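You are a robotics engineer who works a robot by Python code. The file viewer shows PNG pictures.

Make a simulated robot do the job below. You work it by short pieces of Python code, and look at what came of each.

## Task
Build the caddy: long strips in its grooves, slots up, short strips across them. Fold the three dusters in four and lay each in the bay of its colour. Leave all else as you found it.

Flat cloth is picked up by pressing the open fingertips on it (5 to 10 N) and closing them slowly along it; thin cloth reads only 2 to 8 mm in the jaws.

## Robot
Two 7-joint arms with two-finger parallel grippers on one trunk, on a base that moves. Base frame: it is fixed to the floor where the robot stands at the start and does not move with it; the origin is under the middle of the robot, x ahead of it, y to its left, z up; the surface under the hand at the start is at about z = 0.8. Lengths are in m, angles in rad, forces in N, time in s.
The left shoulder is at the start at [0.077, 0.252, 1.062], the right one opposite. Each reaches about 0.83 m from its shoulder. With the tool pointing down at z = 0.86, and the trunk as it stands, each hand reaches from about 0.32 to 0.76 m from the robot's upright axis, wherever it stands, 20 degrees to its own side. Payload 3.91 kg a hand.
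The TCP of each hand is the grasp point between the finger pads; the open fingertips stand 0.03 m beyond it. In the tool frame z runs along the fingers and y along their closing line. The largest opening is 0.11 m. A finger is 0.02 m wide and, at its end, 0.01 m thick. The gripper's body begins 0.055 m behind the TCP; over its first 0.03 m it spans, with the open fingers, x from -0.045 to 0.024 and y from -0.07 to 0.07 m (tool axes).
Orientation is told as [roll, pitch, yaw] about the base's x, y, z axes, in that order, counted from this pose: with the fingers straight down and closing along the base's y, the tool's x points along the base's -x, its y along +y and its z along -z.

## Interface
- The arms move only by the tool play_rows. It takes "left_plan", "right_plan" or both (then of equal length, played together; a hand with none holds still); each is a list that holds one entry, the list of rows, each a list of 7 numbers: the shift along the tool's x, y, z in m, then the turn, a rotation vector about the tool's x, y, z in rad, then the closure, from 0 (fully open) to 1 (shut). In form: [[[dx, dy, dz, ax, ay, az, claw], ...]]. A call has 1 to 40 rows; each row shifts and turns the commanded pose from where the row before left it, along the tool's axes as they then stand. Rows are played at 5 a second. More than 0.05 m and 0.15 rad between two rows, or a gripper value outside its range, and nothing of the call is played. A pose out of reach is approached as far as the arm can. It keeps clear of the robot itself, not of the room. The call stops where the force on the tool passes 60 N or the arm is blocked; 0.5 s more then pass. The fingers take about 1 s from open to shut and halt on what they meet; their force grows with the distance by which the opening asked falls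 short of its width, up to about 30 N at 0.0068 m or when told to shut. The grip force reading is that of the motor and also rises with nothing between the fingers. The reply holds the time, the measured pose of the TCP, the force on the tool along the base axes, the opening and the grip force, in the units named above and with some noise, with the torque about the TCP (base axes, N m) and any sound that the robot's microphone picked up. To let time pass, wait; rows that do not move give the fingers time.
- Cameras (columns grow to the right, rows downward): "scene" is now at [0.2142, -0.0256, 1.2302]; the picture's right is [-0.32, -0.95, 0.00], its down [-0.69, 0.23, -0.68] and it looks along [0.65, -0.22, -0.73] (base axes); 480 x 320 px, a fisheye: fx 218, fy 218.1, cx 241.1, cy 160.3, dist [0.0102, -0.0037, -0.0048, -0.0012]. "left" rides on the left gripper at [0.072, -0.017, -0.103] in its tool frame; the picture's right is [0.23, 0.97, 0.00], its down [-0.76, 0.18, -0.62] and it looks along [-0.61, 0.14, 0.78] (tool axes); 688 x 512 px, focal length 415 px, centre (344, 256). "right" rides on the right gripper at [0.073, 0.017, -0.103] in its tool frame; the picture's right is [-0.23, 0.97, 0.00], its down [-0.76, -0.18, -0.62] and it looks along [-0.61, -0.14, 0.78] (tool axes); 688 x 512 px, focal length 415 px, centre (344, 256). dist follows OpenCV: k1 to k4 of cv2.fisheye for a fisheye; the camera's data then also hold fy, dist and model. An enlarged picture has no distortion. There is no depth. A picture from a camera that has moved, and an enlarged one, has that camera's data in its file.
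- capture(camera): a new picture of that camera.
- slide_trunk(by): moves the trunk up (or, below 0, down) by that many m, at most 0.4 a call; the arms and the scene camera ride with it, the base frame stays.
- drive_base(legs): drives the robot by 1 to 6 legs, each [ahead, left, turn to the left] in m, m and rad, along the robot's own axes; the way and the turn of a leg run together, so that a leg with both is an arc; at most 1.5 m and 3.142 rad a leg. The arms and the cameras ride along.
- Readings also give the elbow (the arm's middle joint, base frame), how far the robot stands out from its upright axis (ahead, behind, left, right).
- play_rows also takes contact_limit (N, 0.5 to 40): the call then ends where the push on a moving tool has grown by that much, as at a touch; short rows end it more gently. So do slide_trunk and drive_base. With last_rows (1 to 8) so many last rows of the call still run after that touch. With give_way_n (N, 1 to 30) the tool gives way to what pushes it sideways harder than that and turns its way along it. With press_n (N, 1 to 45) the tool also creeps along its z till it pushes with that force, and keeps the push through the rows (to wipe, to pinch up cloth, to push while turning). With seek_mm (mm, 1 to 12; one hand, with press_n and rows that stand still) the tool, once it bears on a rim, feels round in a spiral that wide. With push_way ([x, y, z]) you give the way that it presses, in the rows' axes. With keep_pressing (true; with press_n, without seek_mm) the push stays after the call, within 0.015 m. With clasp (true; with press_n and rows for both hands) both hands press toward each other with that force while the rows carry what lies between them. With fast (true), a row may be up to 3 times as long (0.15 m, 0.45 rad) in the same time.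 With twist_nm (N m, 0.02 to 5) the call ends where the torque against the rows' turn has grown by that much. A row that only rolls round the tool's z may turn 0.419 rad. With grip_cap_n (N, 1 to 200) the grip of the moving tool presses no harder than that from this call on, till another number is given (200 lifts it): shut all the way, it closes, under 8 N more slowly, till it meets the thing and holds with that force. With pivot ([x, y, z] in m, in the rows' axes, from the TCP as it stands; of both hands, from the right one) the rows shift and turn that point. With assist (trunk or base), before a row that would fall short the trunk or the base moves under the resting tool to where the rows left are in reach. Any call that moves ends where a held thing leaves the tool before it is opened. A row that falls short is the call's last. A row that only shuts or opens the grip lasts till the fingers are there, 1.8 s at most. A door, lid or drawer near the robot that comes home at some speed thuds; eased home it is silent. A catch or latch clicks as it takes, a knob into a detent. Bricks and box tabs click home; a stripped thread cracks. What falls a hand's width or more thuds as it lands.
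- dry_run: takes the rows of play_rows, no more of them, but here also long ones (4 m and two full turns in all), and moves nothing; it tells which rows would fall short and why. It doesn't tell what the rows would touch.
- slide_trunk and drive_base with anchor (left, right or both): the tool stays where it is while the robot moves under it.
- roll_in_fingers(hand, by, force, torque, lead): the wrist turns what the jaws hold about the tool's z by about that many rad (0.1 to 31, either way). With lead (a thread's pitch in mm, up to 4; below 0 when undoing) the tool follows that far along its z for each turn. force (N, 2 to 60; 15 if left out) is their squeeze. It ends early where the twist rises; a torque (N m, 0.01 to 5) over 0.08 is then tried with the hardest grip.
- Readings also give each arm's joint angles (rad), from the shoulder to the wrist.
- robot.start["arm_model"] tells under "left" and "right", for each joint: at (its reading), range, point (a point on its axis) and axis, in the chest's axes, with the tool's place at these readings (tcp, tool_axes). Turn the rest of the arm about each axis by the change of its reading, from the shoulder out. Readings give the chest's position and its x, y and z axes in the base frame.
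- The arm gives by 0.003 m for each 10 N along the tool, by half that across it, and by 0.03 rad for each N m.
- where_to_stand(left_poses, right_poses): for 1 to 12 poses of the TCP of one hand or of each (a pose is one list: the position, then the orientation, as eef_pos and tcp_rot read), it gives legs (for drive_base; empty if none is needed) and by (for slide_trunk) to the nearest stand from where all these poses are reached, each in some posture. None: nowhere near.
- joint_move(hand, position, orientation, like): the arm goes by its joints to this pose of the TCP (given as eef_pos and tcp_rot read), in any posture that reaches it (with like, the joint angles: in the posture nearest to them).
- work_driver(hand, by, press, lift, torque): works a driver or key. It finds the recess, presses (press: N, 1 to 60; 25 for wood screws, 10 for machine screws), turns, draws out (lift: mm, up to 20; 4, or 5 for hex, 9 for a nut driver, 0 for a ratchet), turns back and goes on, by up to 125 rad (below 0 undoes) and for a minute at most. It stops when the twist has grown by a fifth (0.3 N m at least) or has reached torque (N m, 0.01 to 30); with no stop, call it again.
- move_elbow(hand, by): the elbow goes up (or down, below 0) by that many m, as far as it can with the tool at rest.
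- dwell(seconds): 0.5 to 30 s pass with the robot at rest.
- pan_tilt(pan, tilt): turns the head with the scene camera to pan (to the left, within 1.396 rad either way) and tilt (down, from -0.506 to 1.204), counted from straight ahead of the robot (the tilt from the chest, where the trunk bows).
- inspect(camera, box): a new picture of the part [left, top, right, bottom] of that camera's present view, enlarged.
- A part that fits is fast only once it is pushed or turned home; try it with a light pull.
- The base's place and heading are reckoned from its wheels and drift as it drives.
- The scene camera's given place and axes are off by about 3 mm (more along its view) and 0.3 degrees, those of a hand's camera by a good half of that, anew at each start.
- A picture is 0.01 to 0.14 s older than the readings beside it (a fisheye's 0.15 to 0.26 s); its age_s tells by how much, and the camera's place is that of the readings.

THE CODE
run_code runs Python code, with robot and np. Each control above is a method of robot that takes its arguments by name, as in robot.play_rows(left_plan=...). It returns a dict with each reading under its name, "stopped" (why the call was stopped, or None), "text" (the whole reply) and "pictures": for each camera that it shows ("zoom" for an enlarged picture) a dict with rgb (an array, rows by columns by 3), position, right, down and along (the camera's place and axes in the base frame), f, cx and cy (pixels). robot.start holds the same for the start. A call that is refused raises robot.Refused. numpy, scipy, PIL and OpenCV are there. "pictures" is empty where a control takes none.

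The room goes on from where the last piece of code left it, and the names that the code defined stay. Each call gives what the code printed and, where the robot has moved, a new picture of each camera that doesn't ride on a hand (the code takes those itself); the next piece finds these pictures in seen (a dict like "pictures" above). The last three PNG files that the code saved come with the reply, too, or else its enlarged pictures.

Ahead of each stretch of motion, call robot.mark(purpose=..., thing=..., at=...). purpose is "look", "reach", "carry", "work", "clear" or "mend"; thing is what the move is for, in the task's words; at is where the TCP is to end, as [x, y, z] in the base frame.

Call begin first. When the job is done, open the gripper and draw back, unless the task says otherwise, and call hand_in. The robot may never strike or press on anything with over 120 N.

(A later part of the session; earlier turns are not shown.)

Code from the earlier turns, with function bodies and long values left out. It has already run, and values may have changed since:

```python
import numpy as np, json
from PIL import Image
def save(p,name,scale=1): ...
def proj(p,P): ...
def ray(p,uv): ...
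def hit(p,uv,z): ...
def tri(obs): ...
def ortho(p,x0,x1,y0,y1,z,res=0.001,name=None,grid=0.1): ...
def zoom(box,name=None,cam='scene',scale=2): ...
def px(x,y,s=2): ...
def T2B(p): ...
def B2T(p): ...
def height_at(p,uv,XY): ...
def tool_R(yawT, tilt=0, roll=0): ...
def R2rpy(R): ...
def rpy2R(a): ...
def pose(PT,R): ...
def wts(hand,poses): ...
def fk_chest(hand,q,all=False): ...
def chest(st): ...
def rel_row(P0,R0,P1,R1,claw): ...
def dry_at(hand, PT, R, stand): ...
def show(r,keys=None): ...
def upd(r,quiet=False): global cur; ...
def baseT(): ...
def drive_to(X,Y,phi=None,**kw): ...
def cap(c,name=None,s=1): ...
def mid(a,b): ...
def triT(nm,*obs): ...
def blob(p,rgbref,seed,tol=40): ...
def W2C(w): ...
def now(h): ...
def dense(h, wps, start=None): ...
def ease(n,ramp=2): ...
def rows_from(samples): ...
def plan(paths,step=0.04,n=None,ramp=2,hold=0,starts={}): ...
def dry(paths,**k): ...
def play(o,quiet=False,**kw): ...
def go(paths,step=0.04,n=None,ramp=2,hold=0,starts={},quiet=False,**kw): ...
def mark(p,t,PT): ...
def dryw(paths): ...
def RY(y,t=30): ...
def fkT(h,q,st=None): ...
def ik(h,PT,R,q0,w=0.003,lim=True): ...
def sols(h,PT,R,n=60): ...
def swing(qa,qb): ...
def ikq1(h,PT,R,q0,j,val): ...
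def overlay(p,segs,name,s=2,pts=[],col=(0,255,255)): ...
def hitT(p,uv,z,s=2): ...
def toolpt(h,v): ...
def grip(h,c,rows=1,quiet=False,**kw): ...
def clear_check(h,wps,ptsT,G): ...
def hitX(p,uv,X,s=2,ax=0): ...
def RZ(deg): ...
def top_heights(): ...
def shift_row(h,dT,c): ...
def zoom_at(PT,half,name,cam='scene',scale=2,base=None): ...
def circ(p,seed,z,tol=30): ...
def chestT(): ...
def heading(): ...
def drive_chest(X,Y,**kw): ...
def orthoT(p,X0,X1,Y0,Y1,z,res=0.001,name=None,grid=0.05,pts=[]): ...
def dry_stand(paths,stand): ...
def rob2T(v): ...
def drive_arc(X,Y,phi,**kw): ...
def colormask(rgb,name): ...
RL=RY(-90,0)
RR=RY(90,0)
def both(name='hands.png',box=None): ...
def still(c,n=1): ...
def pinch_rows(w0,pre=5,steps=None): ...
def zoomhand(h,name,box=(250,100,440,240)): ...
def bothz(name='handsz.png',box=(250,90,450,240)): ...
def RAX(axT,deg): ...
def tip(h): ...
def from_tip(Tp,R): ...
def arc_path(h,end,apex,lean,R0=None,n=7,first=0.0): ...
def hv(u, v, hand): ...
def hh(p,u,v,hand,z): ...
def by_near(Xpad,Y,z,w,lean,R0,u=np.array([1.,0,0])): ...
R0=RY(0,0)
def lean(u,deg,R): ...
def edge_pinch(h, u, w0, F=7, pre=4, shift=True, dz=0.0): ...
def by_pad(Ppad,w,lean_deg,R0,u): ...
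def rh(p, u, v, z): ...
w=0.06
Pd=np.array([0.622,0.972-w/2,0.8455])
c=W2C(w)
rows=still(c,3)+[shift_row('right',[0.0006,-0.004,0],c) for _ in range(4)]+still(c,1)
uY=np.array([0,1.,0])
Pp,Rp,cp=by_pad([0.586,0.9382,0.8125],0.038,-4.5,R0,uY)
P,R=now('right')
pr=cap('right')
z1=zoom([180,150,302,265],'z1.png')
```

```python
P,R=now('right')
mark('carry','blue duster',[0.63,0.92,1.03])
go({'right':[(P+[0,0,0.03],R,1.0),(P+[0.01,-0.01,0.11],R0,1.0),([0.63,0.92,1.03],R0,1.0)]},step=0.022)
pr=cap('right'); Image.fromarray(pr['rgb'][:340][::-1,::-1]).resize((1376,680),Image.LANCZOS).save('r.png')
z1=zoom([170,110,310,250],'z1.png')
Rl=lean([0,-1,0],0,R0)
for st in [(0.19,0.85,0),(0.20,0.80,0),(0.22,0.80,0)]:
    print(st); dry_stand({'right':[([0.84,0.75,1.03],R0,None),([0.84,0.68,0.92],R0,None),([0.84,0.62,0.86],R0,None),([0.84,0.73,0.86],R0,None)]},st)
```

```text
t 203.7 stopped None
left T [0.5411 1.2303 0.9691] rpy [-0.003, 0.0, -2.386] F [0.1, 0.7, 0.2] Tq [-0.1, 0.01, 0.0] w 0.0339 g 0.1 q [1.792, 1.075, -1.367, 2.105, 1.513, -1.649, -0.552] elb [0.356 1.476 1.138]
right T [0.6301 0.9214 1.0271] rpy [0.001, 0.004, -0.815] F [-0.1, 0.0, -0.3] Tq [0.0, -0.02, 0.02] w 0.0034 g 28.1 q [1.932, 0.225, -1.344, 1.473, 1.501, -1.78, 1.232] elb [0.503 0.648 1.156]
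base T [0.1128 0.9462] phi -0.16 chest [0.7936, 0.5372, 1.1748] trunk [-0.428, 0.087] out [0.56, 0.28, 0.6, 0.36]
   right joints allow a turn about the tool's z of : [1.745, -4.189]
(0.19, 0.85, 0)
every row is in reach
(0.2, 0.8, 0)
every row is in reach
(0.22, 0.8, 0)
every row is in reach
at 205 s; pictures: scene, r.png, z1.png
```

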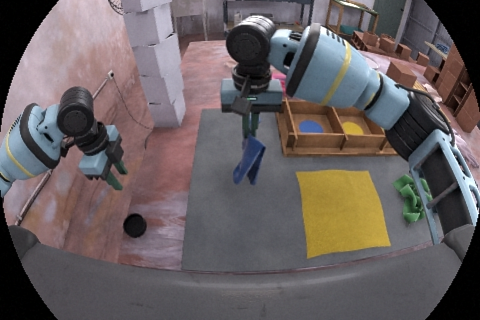

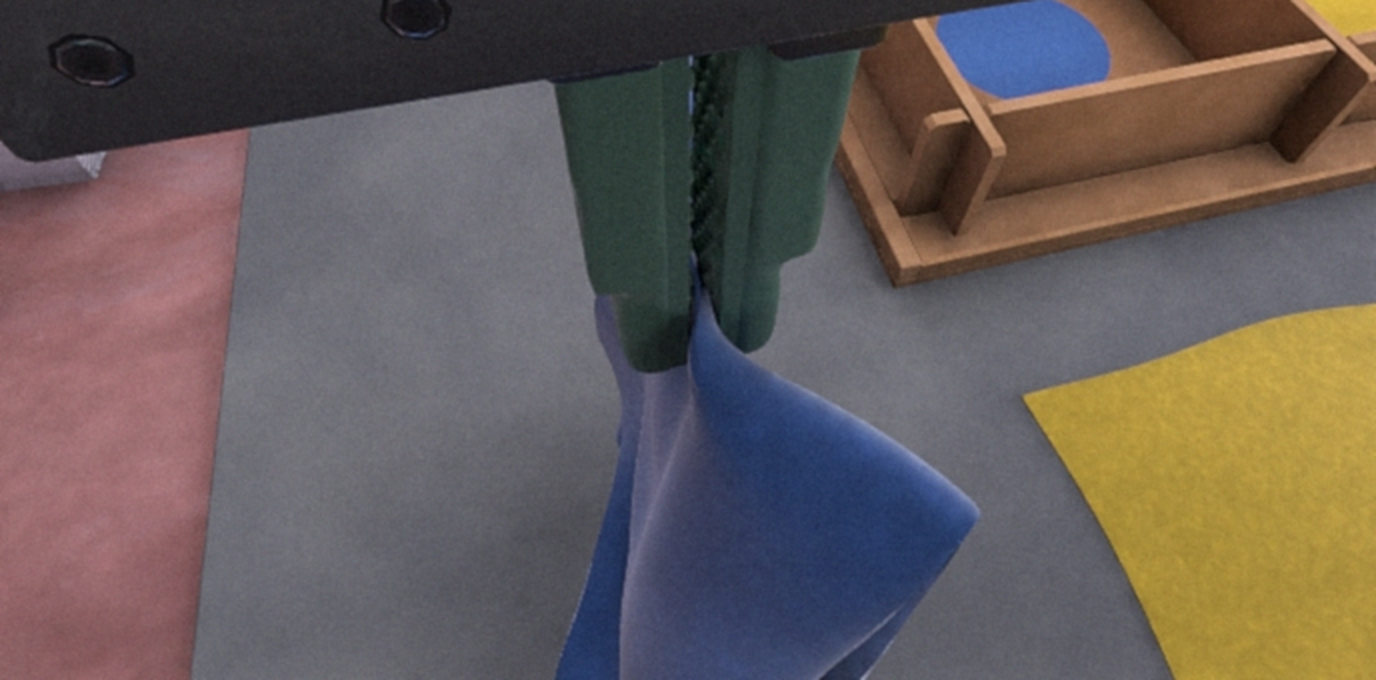

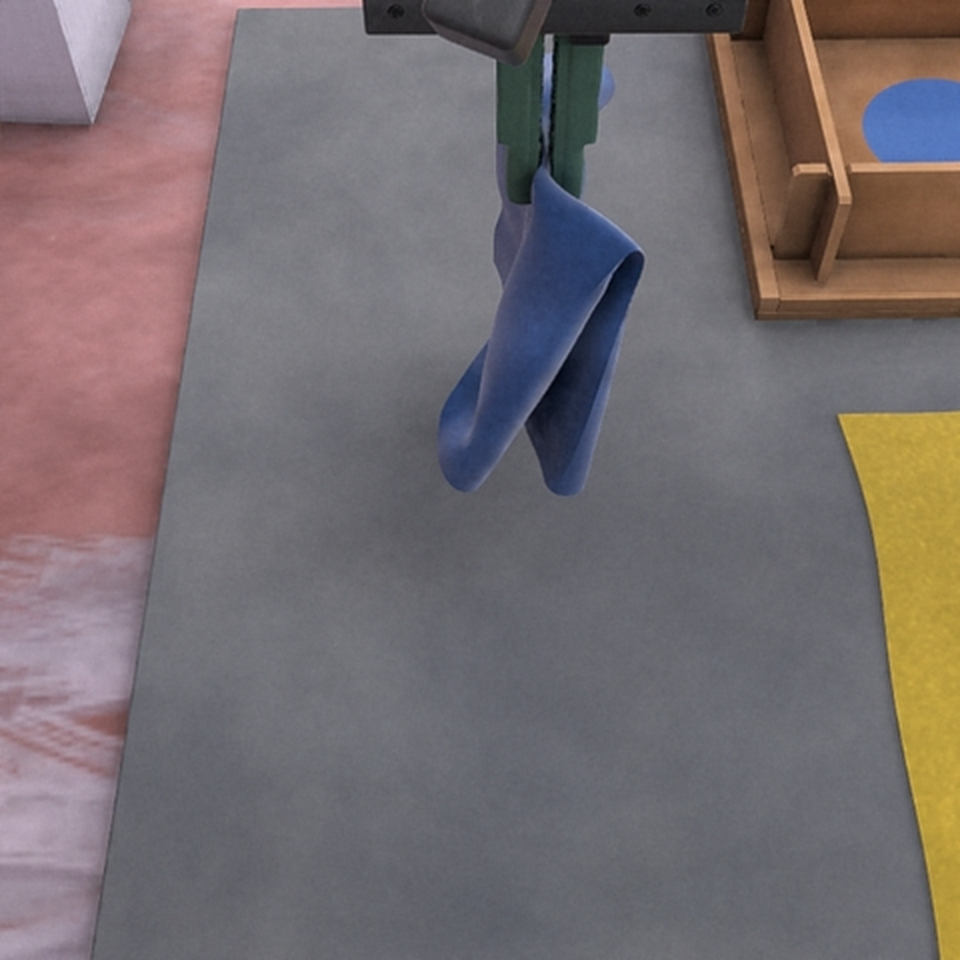

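```python
mark('carry','blue duster',[0.707,0.82,1.03])
upd(drive_to(0.19,0.845))
ps=cap('scene')
z2=zoom_at([0.84,0.70,0.88],55,'z2.png',base=ps)
pr=cap('right'); Image.fromarray(pr['rgb'][:340][::-1,::-1]).resize((1376,680),Image.LANCZOS).save('r.png')
```

```text
t 206.7 stopped None
left T [0.6176 1.1317 0.9691] rpy [-0.003, 0.0, -2.384] F [0.2, 0.5, 0.0] Tq [-0.07, 0.03, 0.0] w 0.0339 g 0.1 q [1.794, 1.075, -1.367, 2.105, 1.513, -1.649, -0.552] elb [0.432 1.378 1.138]
right T [0.7076 0.8229 1.0266] rpy [0.002, 0.003, -0.812] F [0.0, 0.0, -0.3] Tq [0.0, 0.0, 0.01] w 0.0034 g 27.5 q [1.93, 0.225, -1.344, 1.475, 1.499, -1.78, 1.232] elb [0.581 0.548 1.155]
base T [0.1947 0.8447] phi 0.13 chest [0.7743, 0.4122, 1.1747] trunk [-0.428, 0.087] out [0.56, 0.28, 0.6, 0.36]
at 208 s; pictures: scene, z2.png, r.png
```

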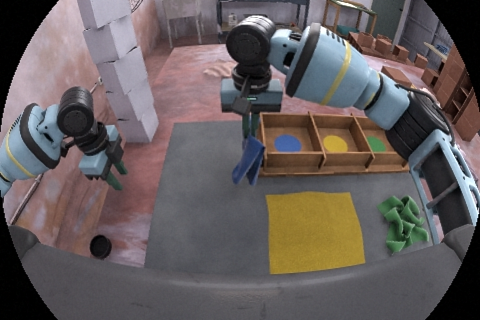

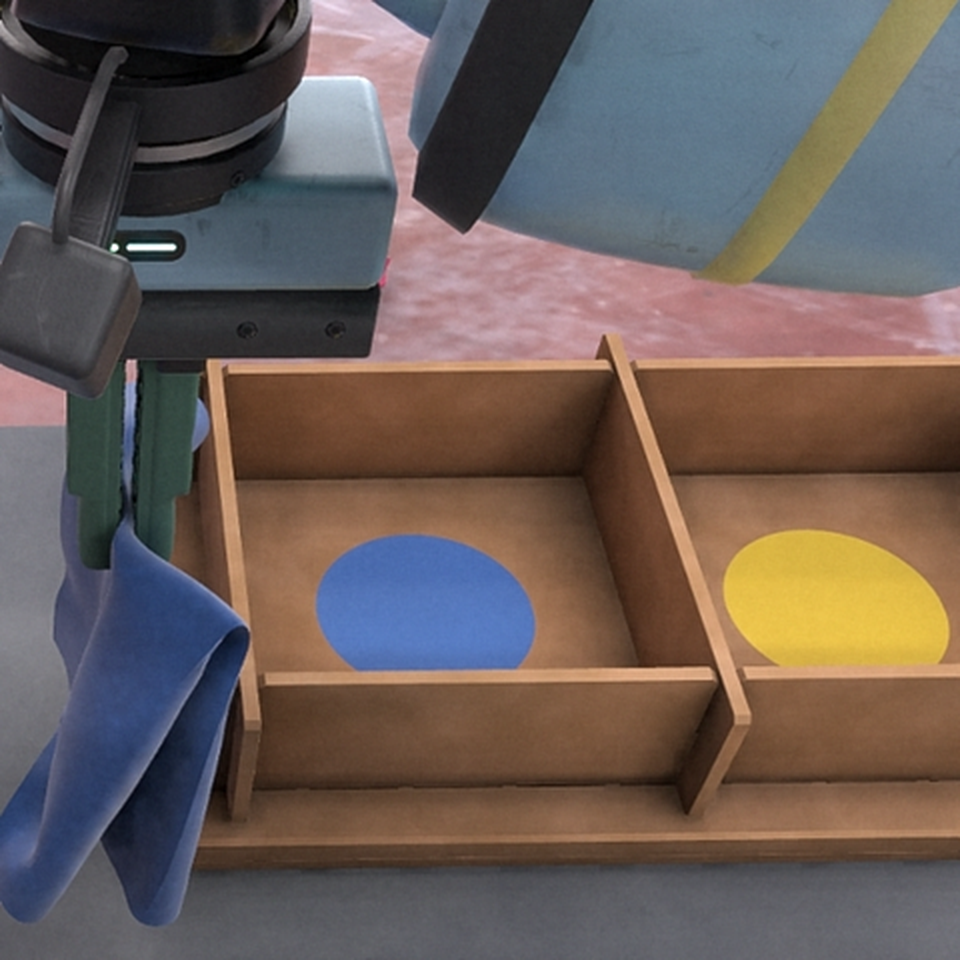

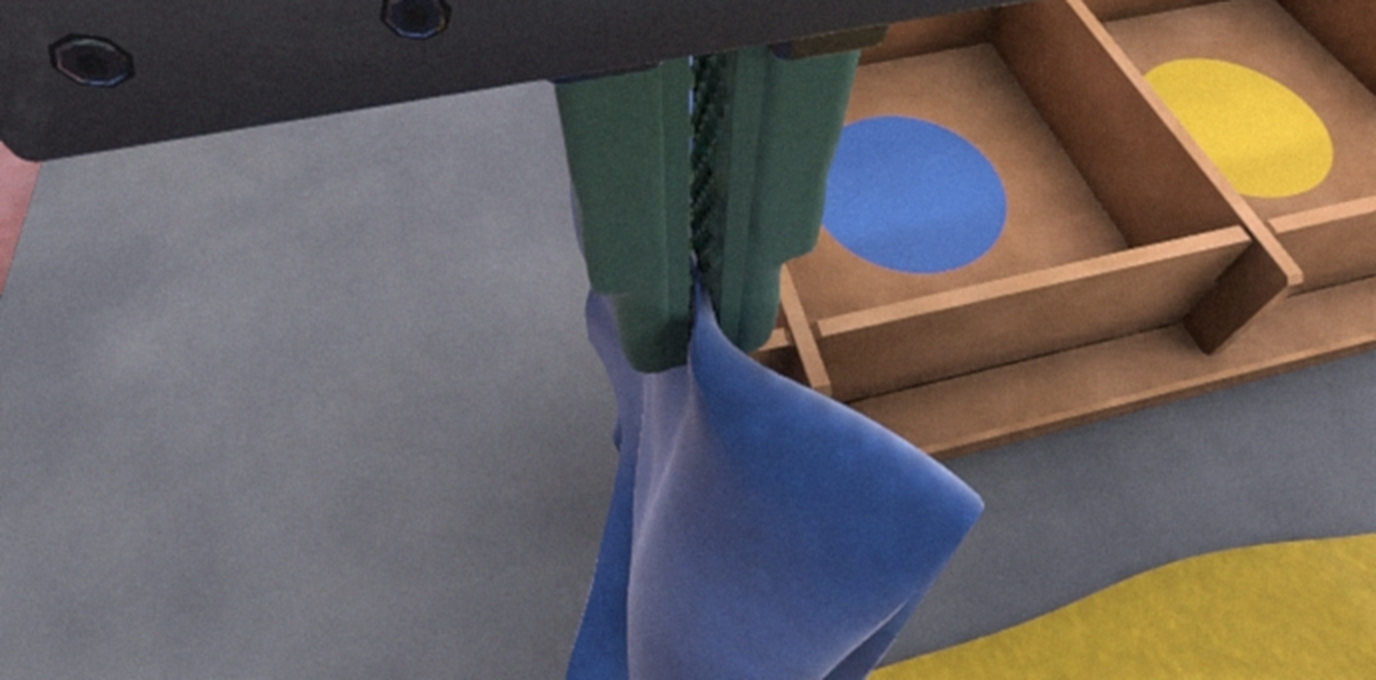

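```python
for nm,(u,v),z in [('near-left top',(262,674),0.884),('near-right top',(711,667),0.884),('far-left top',(224,374),0.884),('far-right top',(610,370),0.884),('far-right floor',(583,476),0.824),('far-left floor',(236,479),0.824)]:
    print('S',nm,hitT(z2,(u,v),z).round(4))
for nm,(u,v),z in [('near-left top',(815,321),0.884),('near-right top',(1237,226),0.884),('far-right floor',(992,43),0.824)]:
    print(nm,rh(pr,u,v,z).round(4))
print(circ(pr,(687-915//2,339-195//2),0.824) if False else '')
z3=zoom([255,180,445,290],'z3.png')
z4=zoom([365,185,440,260],'z4.png')
```

```text
S near-left top [0.7558 0.7738 0.884 ]
S near-right top [0.7591 0.614  0.884 ]
S far-left top [0.9194 0.7772 0.884 ]
S far-right top [0.922  0.6166 0.884 ]
S far-right floor [0.9227 0.6129 0.824 ]
S far-left floor [0.9207 0.7671 0.824 ]
near-left top [0.7513 0.7705 0.884 ]
near-right top [0.7534 0.611  0.884 ]
far-right floor [0.9159 0.6087 0.824 ]
at 208 s; pictures: z3.png, z4.png
```

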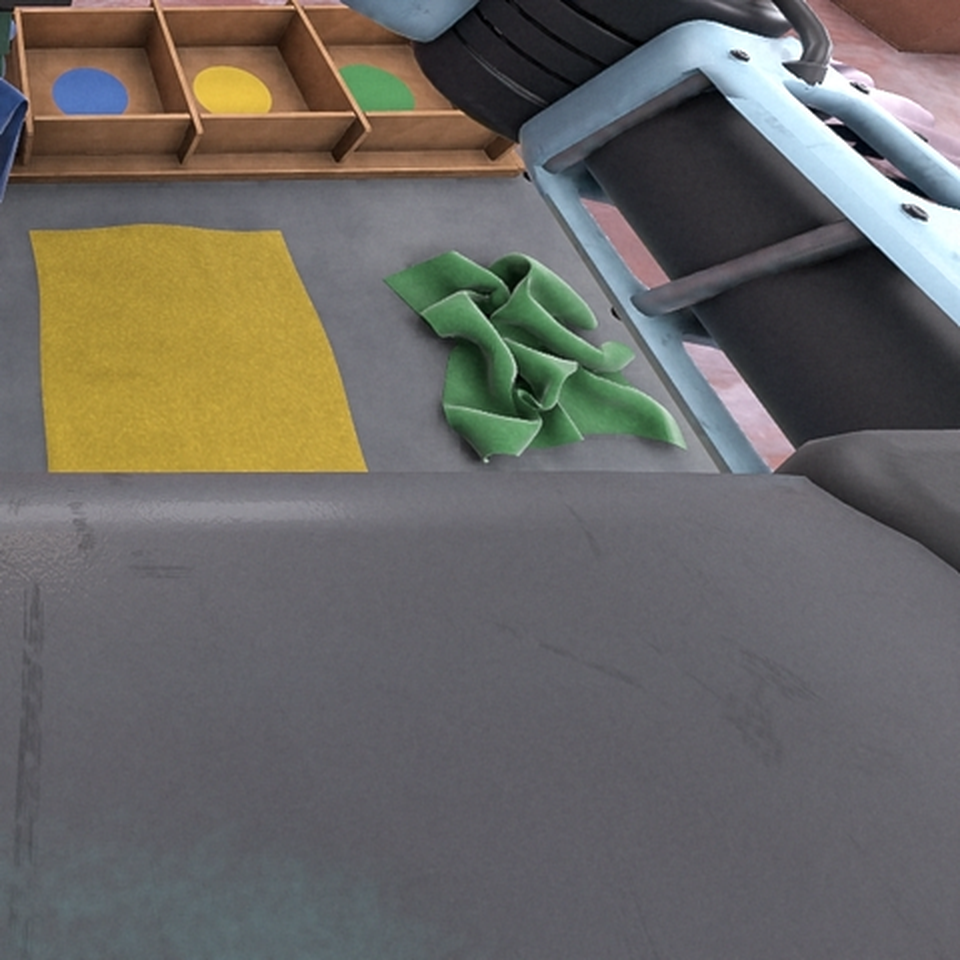

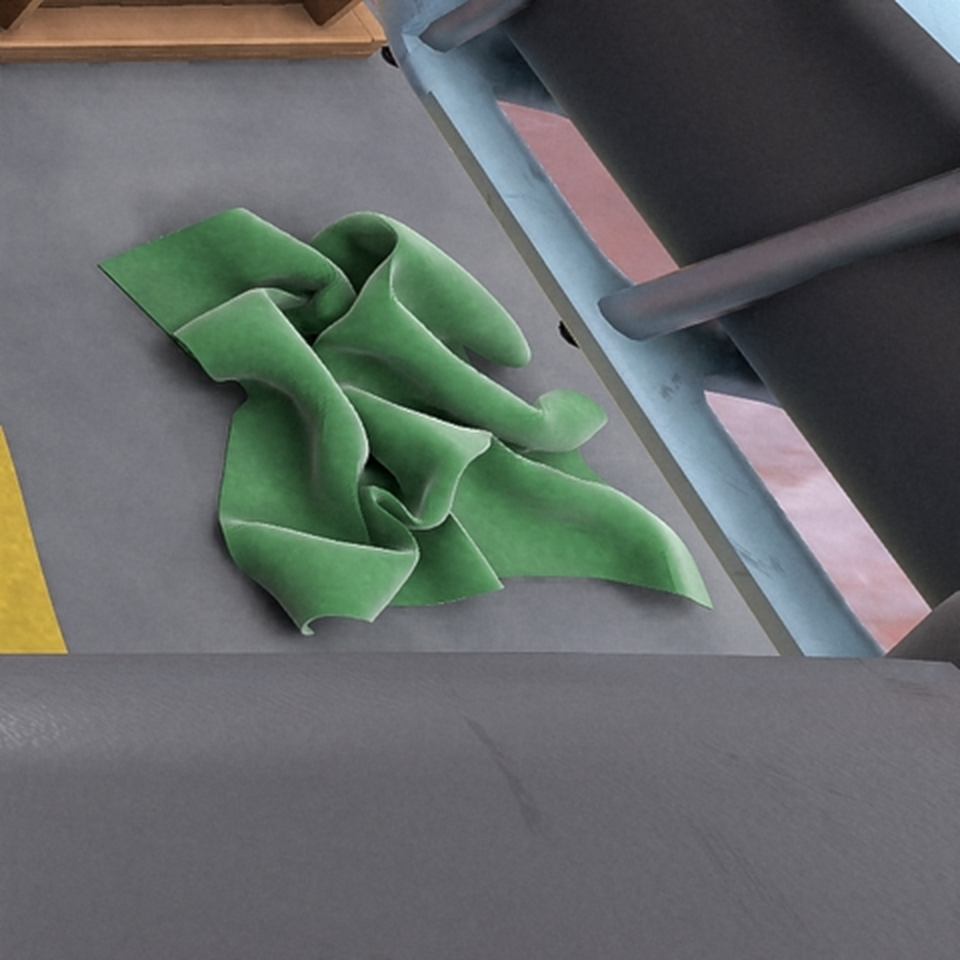

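```python
Xc=0.834
def T(y,z,x=None): return ([Xc if x is None else x,y,z+0.03],R0,1.0)
path=[T(0.83,1.015,0.77),T(0.82,1.01,0.825),T(0.79,0.985),T(0.755,0.955),T(0.72,0.917),T(0.69,0.868),T(0.67,0.845),T(0.644,0.835)]
o=dry({'right':path},step=0.016)
mark('carry','blue duster',path[-1][0])
play(o)
pr=cap('right'); Image.fromarray(pr['rgb'][:340][::-1,::-1]).resize((1376,680),Image.LANCZOS).save('r.png')
z2=zoom_at([0.84,0.69,0.86],42,'z2.png')
```

```text
rows 27
every row is in reach
t 214.0 stopped None
left T [0.6172 1.1319 0.9691] rpy [-0.003, 0.0, -2.384] F [0.3, 0.4, -0.1] Tq [-0.06, 0.04, -0.01] w 0.0339 g 0.1 q [1.792, 1.075, -1.367, 2.103, 1.513, -1.648, -0.552] elb [0.432 1.378 1.138]
right T [0.8337 0.6433 0.8654] rpy [0.0, 0.002, -0.812] F [0.2, -0.1, 0.4] Tq [0.05, -0.01, 0.01] w 0.0035 g 27.8 q [1.73, 0.367, -1.419, 0.946, 1.346, -1.482, 0.569] elb [0.562 0.502 1.09 ]
base T [0.1948 0.8445] phi 0.13 chest [0.7742, 0.4126, 1.1749] trunk [-0.428, 0.087] out [0.69, 0.28, 0.6, 0.41]
   right joints allow a turn about the tool's z of : [2.443, -3.491]
at 214 s; pictures: scene, r.png, z2.png
```

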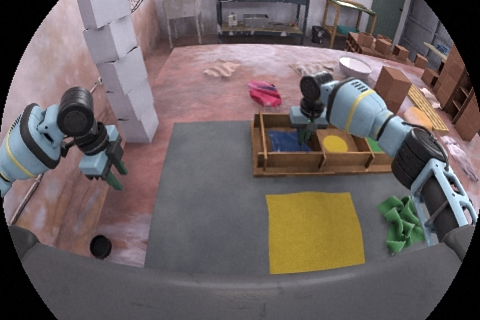

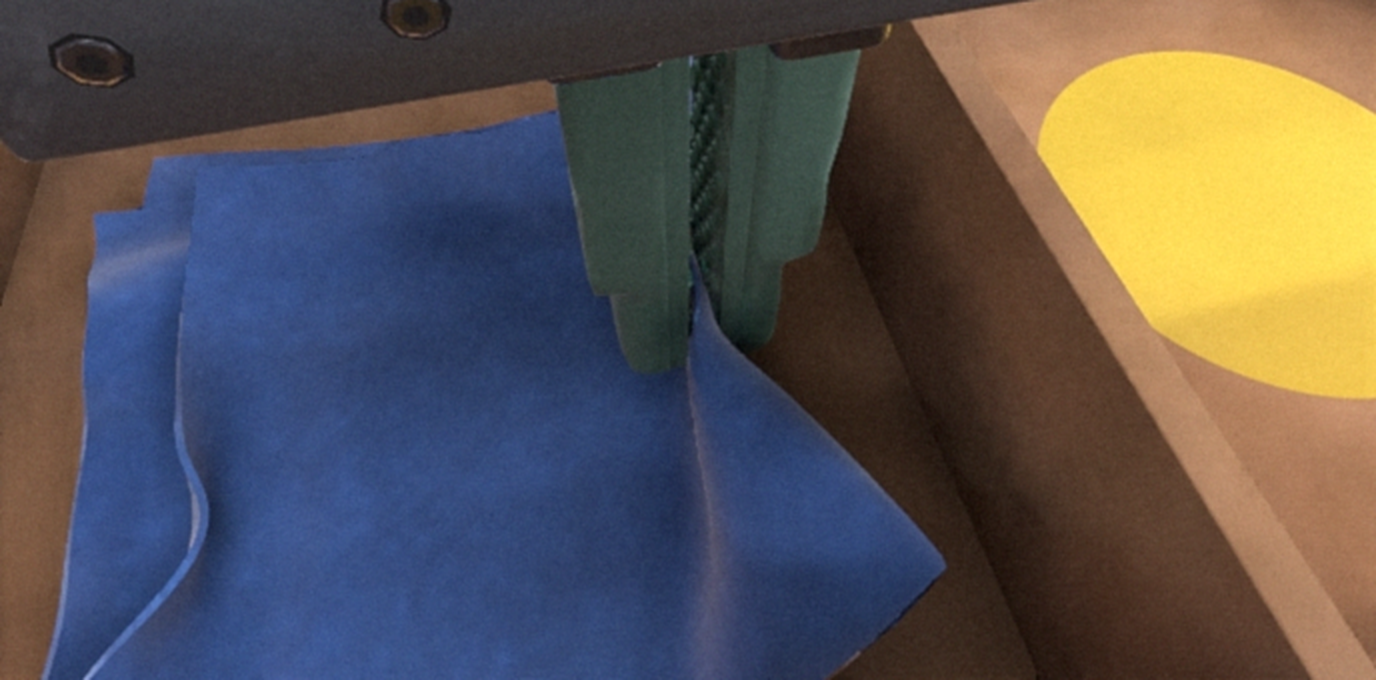

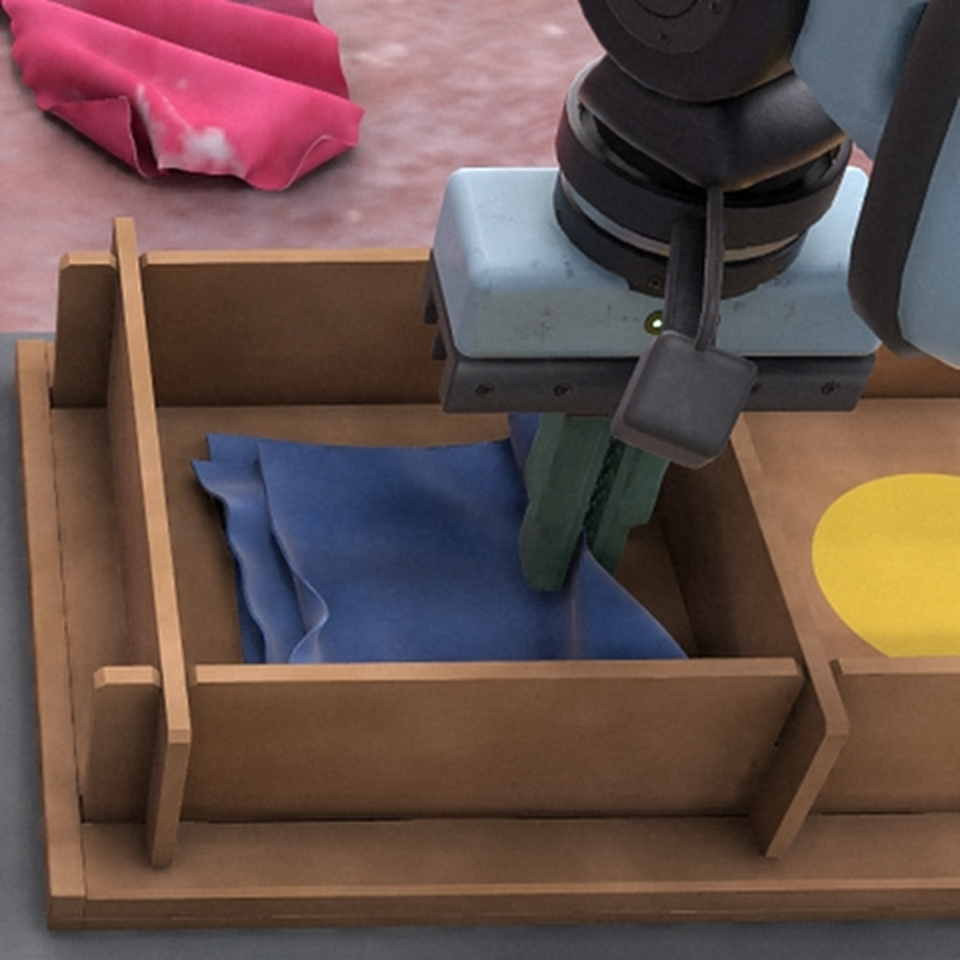

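```python
P,R=now('right')
mark('clear','blue duster',[0.80,0.66,0.96])
c=W2C(0.022)
rows=[shift_row('right',[0,0.002,-0.003],c),shift_row('right',[0,0,0],c)]
play({'right':rows},quiet=True)
P,R=now('right')
go({'right':[(P+[0,0,0.035],R0,c),(P+[-0.005,0.004,0.075],R0,c),([0.80,0.66,0.965],R0,W2C(0.035))]},step=0.02)
pr=cap('right'); Image.fromarray(pr['rgb'][:340][::-1,::-1]).resize((1376,680),Image.LANCZOS).save('r.png')
z2=zoom_at([0.84,0.69,0.86],42,'z2.png')
```

```text
t 216.5 stopped None
left T [0.6172 1.1319 0.9691] rpy [-0.003, 0.0, -2.384] F [0.2, 0.3, 0.0] Tq [-0.05, 0.03, -0.02] w 0.0339 g 0.0 q [1.794, 1.075, -1.365, 2.105, 1.515, -1.649, -0.552] elb [0.432 1.377 1.137]
right T [0.7993 0.6601 0.9654] rpy [-0.005, -0.001, -0.817] F [-0.4, -0.5, -0.2] Tq [0.07, -0.05, 0.0] w 0.0334 g 0.0 q [1.859, 0.471, -1.379, 1.257, 1.417, -1.663, 0.77] elb [0.558 0.469 1.132]
base T [0.1948 0.8445] phi 0.13 chest [0.7743, 0.4125, 1.1742] trunk [-0.428, 0.087] out [0.66, 0.28, 0.6, 0.45]
   right joints allow a turn about the tool's z of : [2.269, -3.665]
at 217 s; pictures: scene, r.png, z2.png
```

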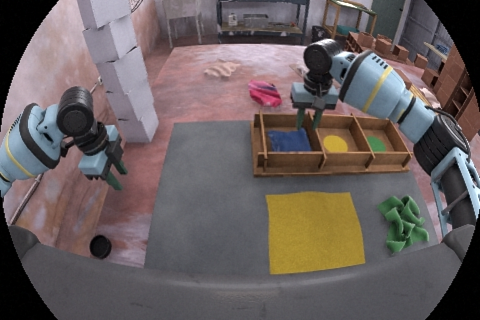

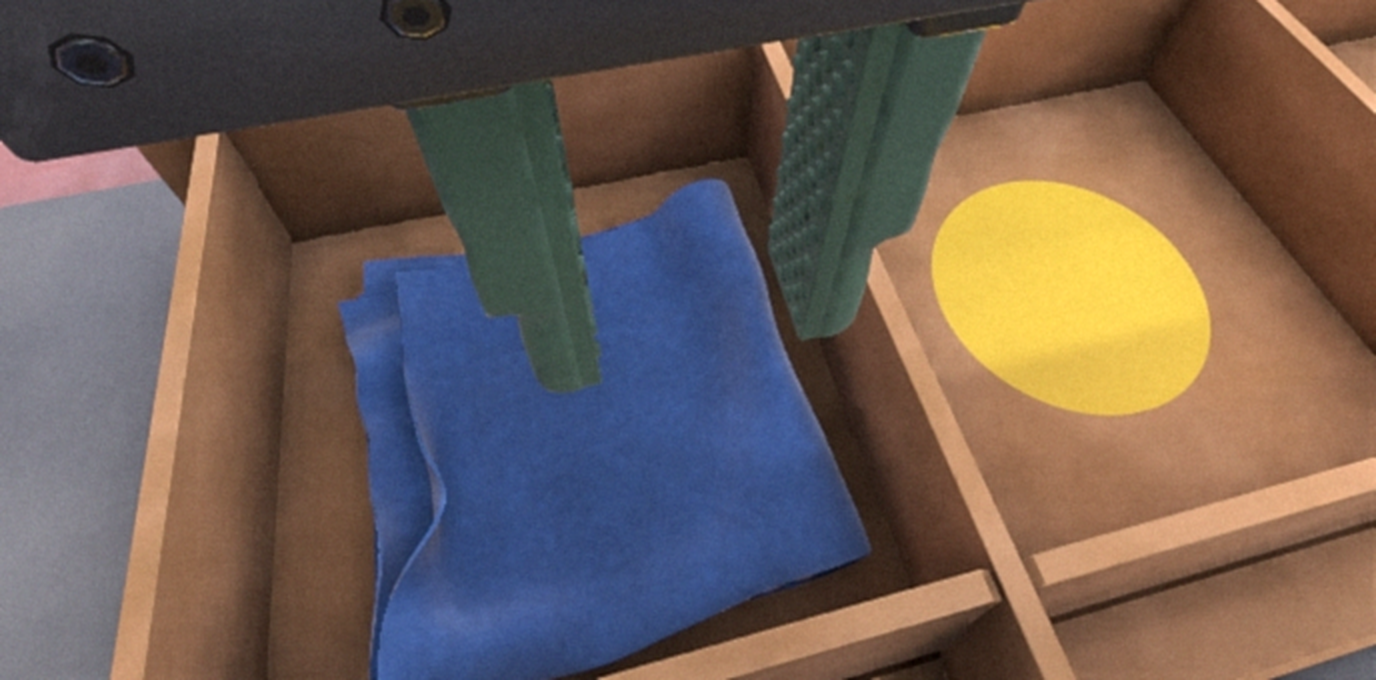

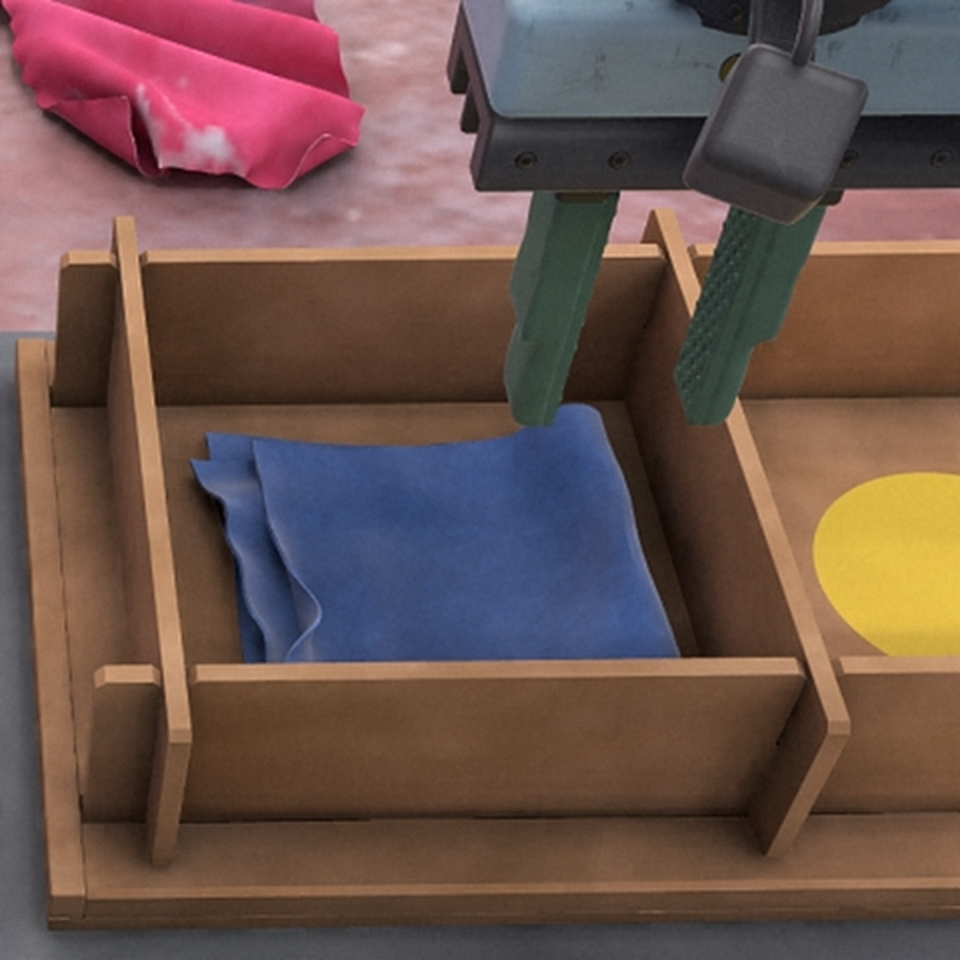

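```python
mark('reach','yellow duster',[0.80,0.485,0.965])
upd(drive_to(0.19,0.665))
ps=cap('scene')
z1=zoom([165,165,320,290],'z1.png')
orthoT(z1,0.38,0.78,0.45,0.87,0.809,0.0005,'o.png',0.05)
```

```text
t 218.6 stopped None
left T [0.6128 0.9485 0.9698] rpy [-0.003, 0.002, -2.384] F [-0.1, 0.0, 0.3] Tq [-0.01, -0.01, -0.01] w 0.0339 g 0.0 q [1.794, 1.075, -1.365, 2.105, 1.515, -1.651, -0.552] elb [0.427 1.194 1.137]
right T [0.795  0.4769 0.965 ] rpy [-0.002, 0.0, -0.815] F [-0.5, -0.2, -0.2] Tq [0.02, -0.04, 0.01] w 0.0334 g 0.1 q [1.857, 0.469, -1.379, 1.253, 1.417, -1.663, 0.768] elb [0.554 0.287 1.132]
base T [0.1907 0.6653] phi 0.07 chest [0.6373, 0.2894, 1.1744] trunk [-0.427, 0.087] out [0.66, 0.28, 0.6, 0.45]
at 219 s; pictures: scene, z1.png, o.png
```

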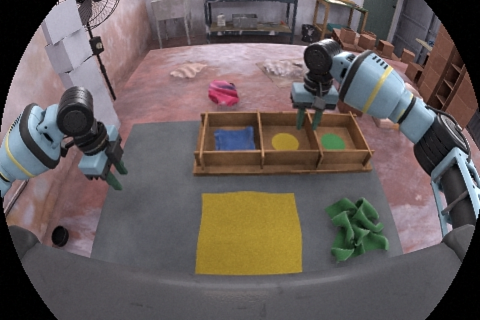

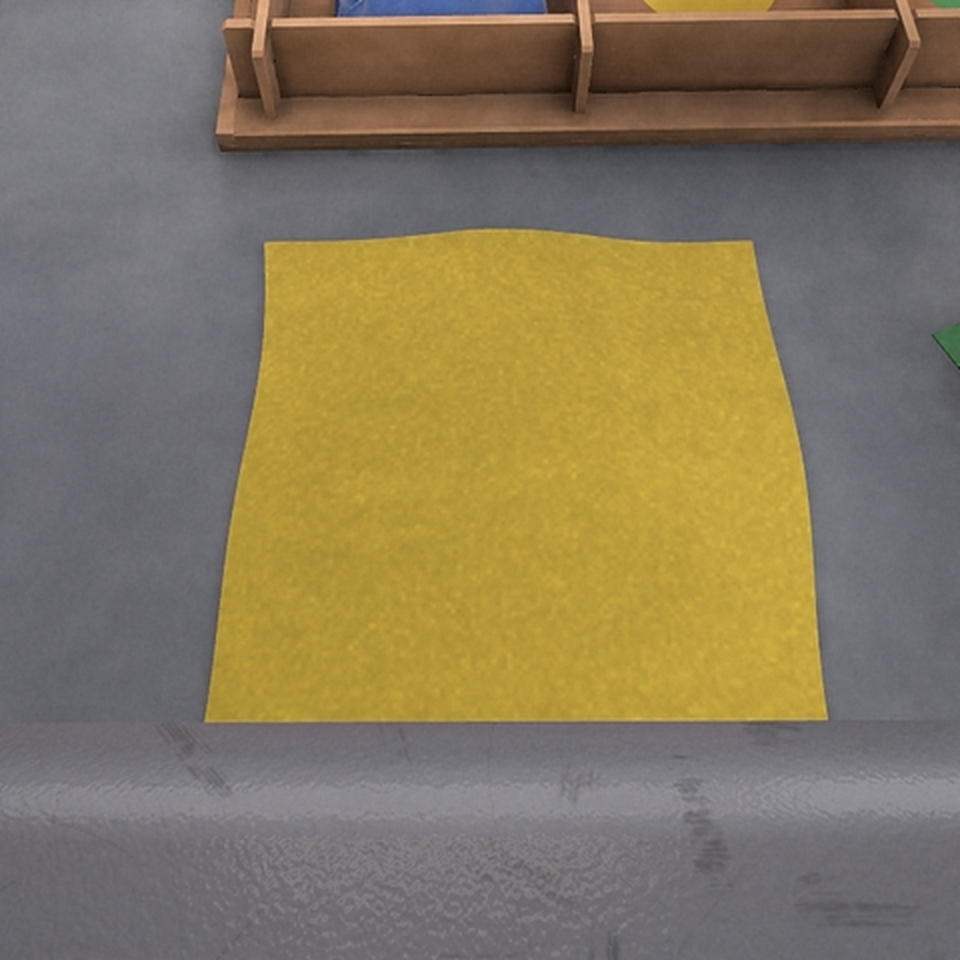

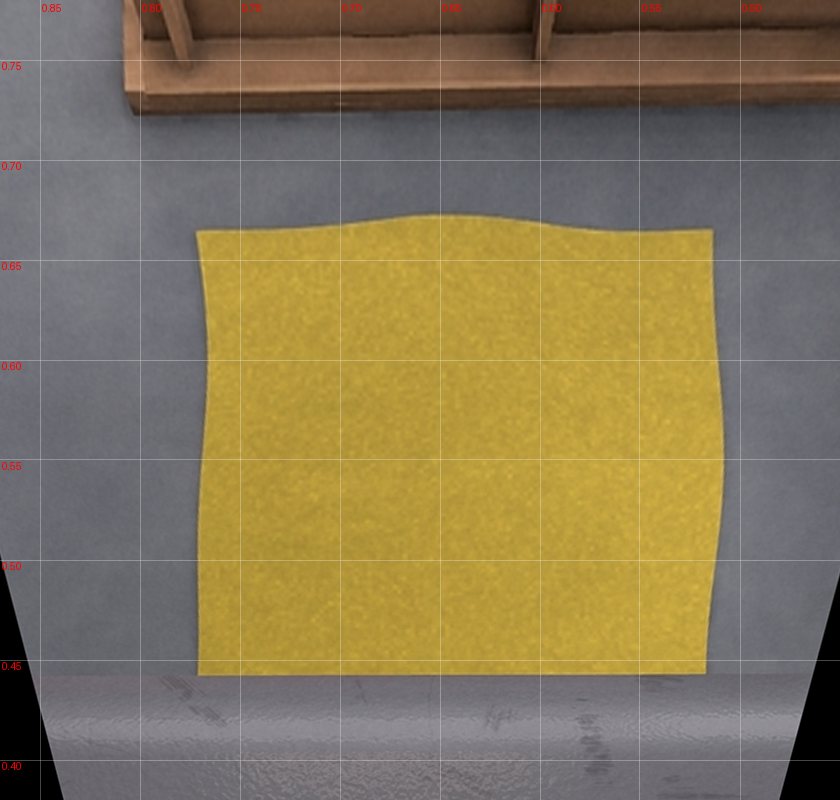

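```python
c35=W2C(0.035)
PL=np.array([0.53,0.752,0.925]); PR=np.array([0.53,0.528,0.925])
paths={'left':[([0.56,0.84,0.955],RL,c35),(PL,RL,c35)],'right':[([0.70,0.485,0.975],RY(30,0),c35),([0.58,0.51,0.955],RY(75,0),c35),(PR,RR,c35)]}
o=dry(paths,step=0.035)
mark('reach','yellow duster',PR)
play(o)
La,Ra=both()
```

```text
rows 15
every row is in reach
t 222.6 stopped None
left T [0.5301 0.7533 0.9249] rpy [-0.002, 0.002, -2.384] F [0.0, 0.6, 0.0] Tq [-0.07, 0.0, -0.01] w 0.0339 g 0.0 q [1.717, 0.536, -1.48, 2.244, 1.363, -1.677, 0.117] elb [0.537 1.061 1.089]
right T [0.5299 0.5291 0.9252] rpy [-0.002, 0.006, 0.752] F [0.0, -0.1, -0.2] Tq [0.01, 0.0, 0.01] w 0.0334 g 0.0 q [1.728, 0.695, -1.485, 2.32, 1.368, -1.651, 0.042] elb [0.512 0.222 1.098]
base T [0.1908 0.6659] phi 0.07 chest [0.6391, 0.2909, 1.1742] trunk [-0.427, 0.087] out [0.42, 0.28, 0.46, 0.5]
   left joints allow a turn about the tool's z of : [3.142, -2.967]
   right joints allow a turn about the tool's z of : [2.967, -2.967]
at 223 s; pictures: scene, hands.png
```

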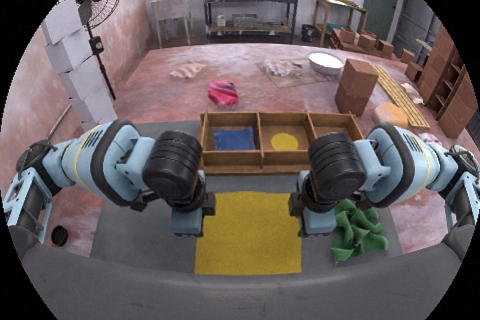

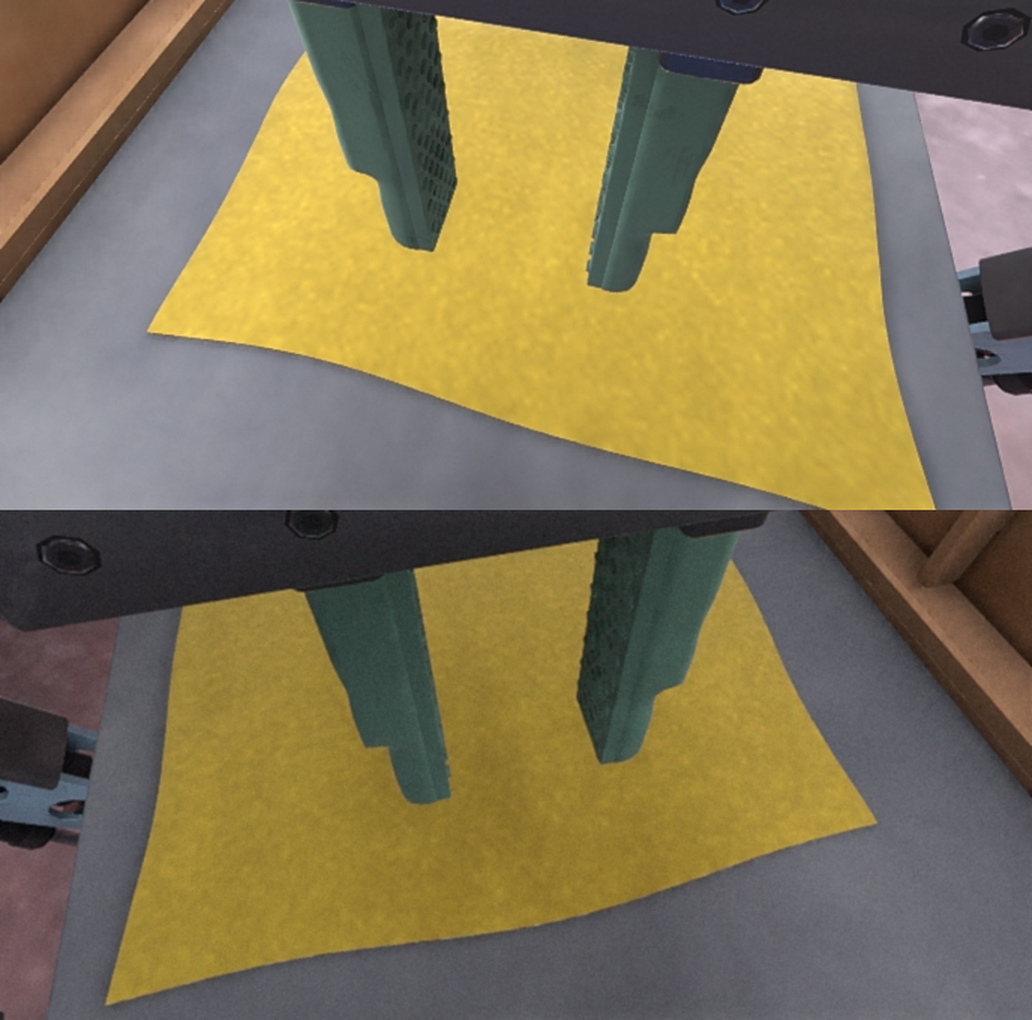

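```python
for nm,(u,v) in [('far',(148,331)),('near',(934,507)),('near2',(885,320)),('far2',(230,185)),('side',(530,429)),('side',(700,474))]:
    print('L',nm,hh(La,u,v,'left',0.809).round(4))
for nm,(u,v) in [('far',(877,823)),('near',(106,1004)),('near2',(157,810)),('far2',(800,695)),('side',(530,926)),('side',(400,943))]:
    print('R',nm,hh(Ra,u,v,'right',0.809).round(4))
```

```text
L far [0.6589 0.7767 0.809 ]
L near [0.395  0.7704 0.809 ]
L near2 [0.4018 0.7123 0.809 ]
L far2 [0.6616 0.7138 0.809 ]
L side [0.5192 0.7771 0.809 ]
L side [0.4647 0.7776 0.809 ]
R far [0.6603 0.5119 0.809 ]
R near [0.3971 0.5157 0.809 ]
R near2 [0.4051 0.5775 0.809 ]
R far2 [0.661  0.5684 0.809 ]
R side [0.5289 0.5073 0.809 ]
R side [0.4867 0.512  0.809 ]
at 223 s; pictures: none, as the robot has not moved
```

```python
PL=np.array([0.530,0.760,0.846]); PR=np.array([0.530,0.5245,0.846])
mark('reach','yellow duster',PR)
go({'left':[(PL+[0,0,0.025],RL,c35),(PL,RL,c35)],'right':[(PR+[0,0,0.025],RR,c35),(PR,RR,c35)]},step=0.02,quiet=True)
play({h:[shift_row(h,[0,0,-0.003],c35)]+pinch_rows(0.035,4) for h in ('left','right')},press_n=7)
La,Ra=both()
```

```text
t 227.0 stopped None
left T [0.5295 0.7597 0.8382] rpy [0.002, -0.005, -2.384] F [-1.6, 2.5, 5.0] Tq [-0.06, 0.02, 0.01] w 0.0022 g 30.0 q [1.58, 0.562, -1.618, 2.171, 1.136, -1.545, 0.051] elb [0.517 1.068 1.047]
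right T [0.5296 0.5254 0.839 ] rpy [-0.003, -0.007, 0.766] F [0.3, 0.6, 7.7] Tq [0.0, 0.03, 0.0] w 0.0023 g 28.3 q [1.564, 0.71, -1.6, 2.238, 1.126, -1.524, -0.04] elb [0.493 0.218 1.054]
base T [0.1908 0.6659] phi 0.07 chest [0.6387, 0.2915, 1.1742] trunk [-0.427, 0.087] out [0.41, 0.28, 0.47, 0.51]
   left_mean force : [-0.59, 1.16, 6.24]
   right_mean force : [-0.7, -0.01, 6.42]
   left joints allow a turn about the tool's z of : [3.142, -3.142]
   right joints allow a turn about the tool's z of : [3.316, -3.142]
at 227 s; pictures: scene, hands.png
```

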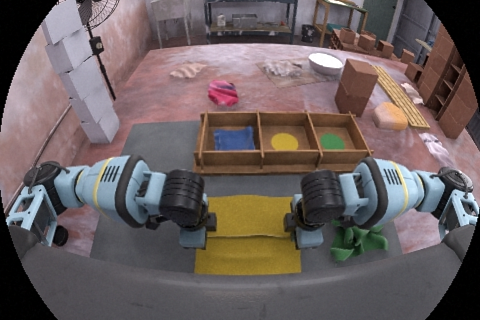

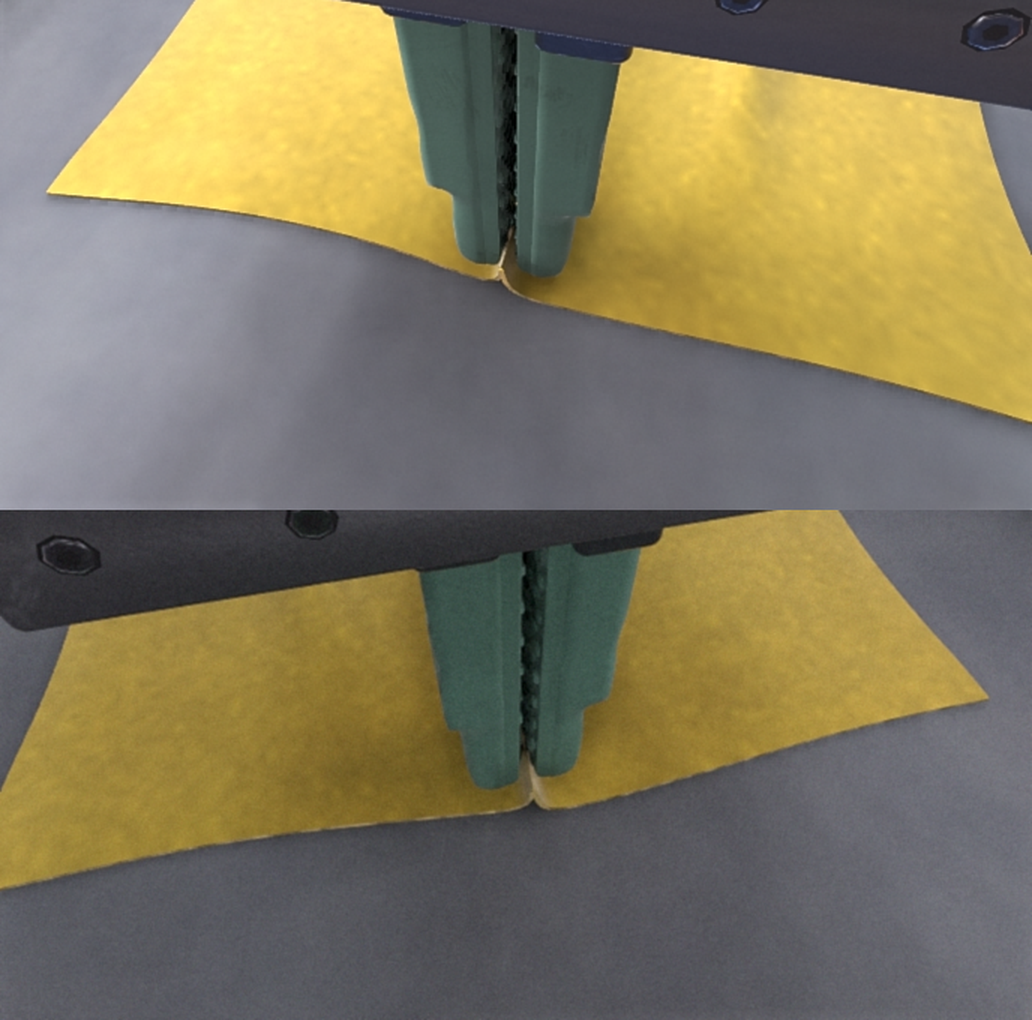

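```python
print('L far',hh(La,48,192,'left',0.809).round(4),'near',hh(La,1000,190,'left',0.809).round(4))
print('R far',hh(Ra,988,698,'right',0.809).round(4),'near',hh(Ra,25,735,'right',0.809).round(4))
YL,YR=0.7592,0.5257
def two(x,z,ln=0):
    out={}
    for h,Y,R in (('left',YL,RL),('right',YR,RR)):
        Rr=lean([1,0,0],ln,R); out[h]=(from_tip([x,Y,z],Rr),Rr,1.0)
    return out
pts=[(0.53,0.83,0),(0.52,0.885,0),(0.495,0.945,0),(0.49,0.955,0),(0.50,0.945,0),(0.53,0.922,3),(0.575,0.882,8),(0.62,0.84,14),(0.648,0.816,18)]
paths={h:[two(*p)[h] for p in pts] for h in ('left','right')}
o=dry(paths,step=0.016)
```

```text
L far [0.6472 0.7758 0.809 ] near [0.4126 0.7207 0.809 ]
R far [0.6482 0.5118 0.809 ] near [0.4129 0.5533 0.809 ]
rows 24
every row is in reach
at 227 s; pictures: scene
```

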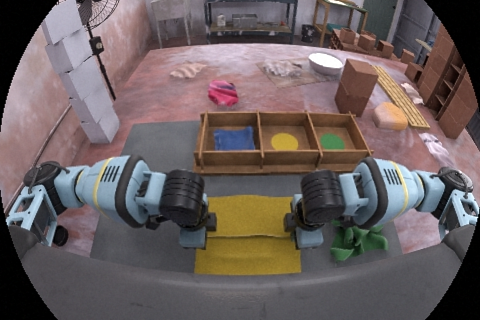

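```python
pts=[(0.529,0.83,0),(0.517,0.885,0),(0.492,0.94,0),(0.482,0.955,0),(0.492,0.946,0),(0.522,0.923,0),(0.565,0.884,2),(0.61,0.84,4),(0.637,0.815,5)]
paths={h:[two(*p)[h] for p in pts] for h in ('left','right')}
o=dry(paths,step=0.016)
mark('work','yellow duster',paths['right'][-1][0])
play(o)
La,Ra=both()
z1=zoom([165,165,320,290],'z1.png')
```

```text
rows 25
every row is in reach
t 232.5 stopped None
left T [0.6398 0.7589 0.8425] rpy [-0.085, -0.002, -2.388] F [-0.4, 0.5, 0.2] Tq [-0.07, 0.08, -0.01] w 0.0022 g 30.1 q [1.653, 0.476, -1.55, 1.735, 1.339, -1.515, -0.311] elb [0.538 1.042 1.066]
right T [0.6399 0.5244 0.8414] rpy [0.091, 0.004, 0.752] F [0.6, -0.1, 0.8] Tq [0.05, 0.03, 0.01] w 0.0023 g 28.2 q [1.614, 0.595, -1.501, 1.789, 1.325, -1.538, -0.375] elb [0.519 0.251 1.062]
base T [0.1908 0.6659] phi 0.07 chest [0.6389, 0.291, 1.1742] trunk [-0.427, 0.087] out [0.52, 0.28, 0.44, 0.48]
   left joints allow a turn about the tool's z of : [2.618, -3.491]
   right joints allow a turn about the tool's z of : [3.491, -2.618]
at 232 s; pictures: scene, hands.png, z1.png
```

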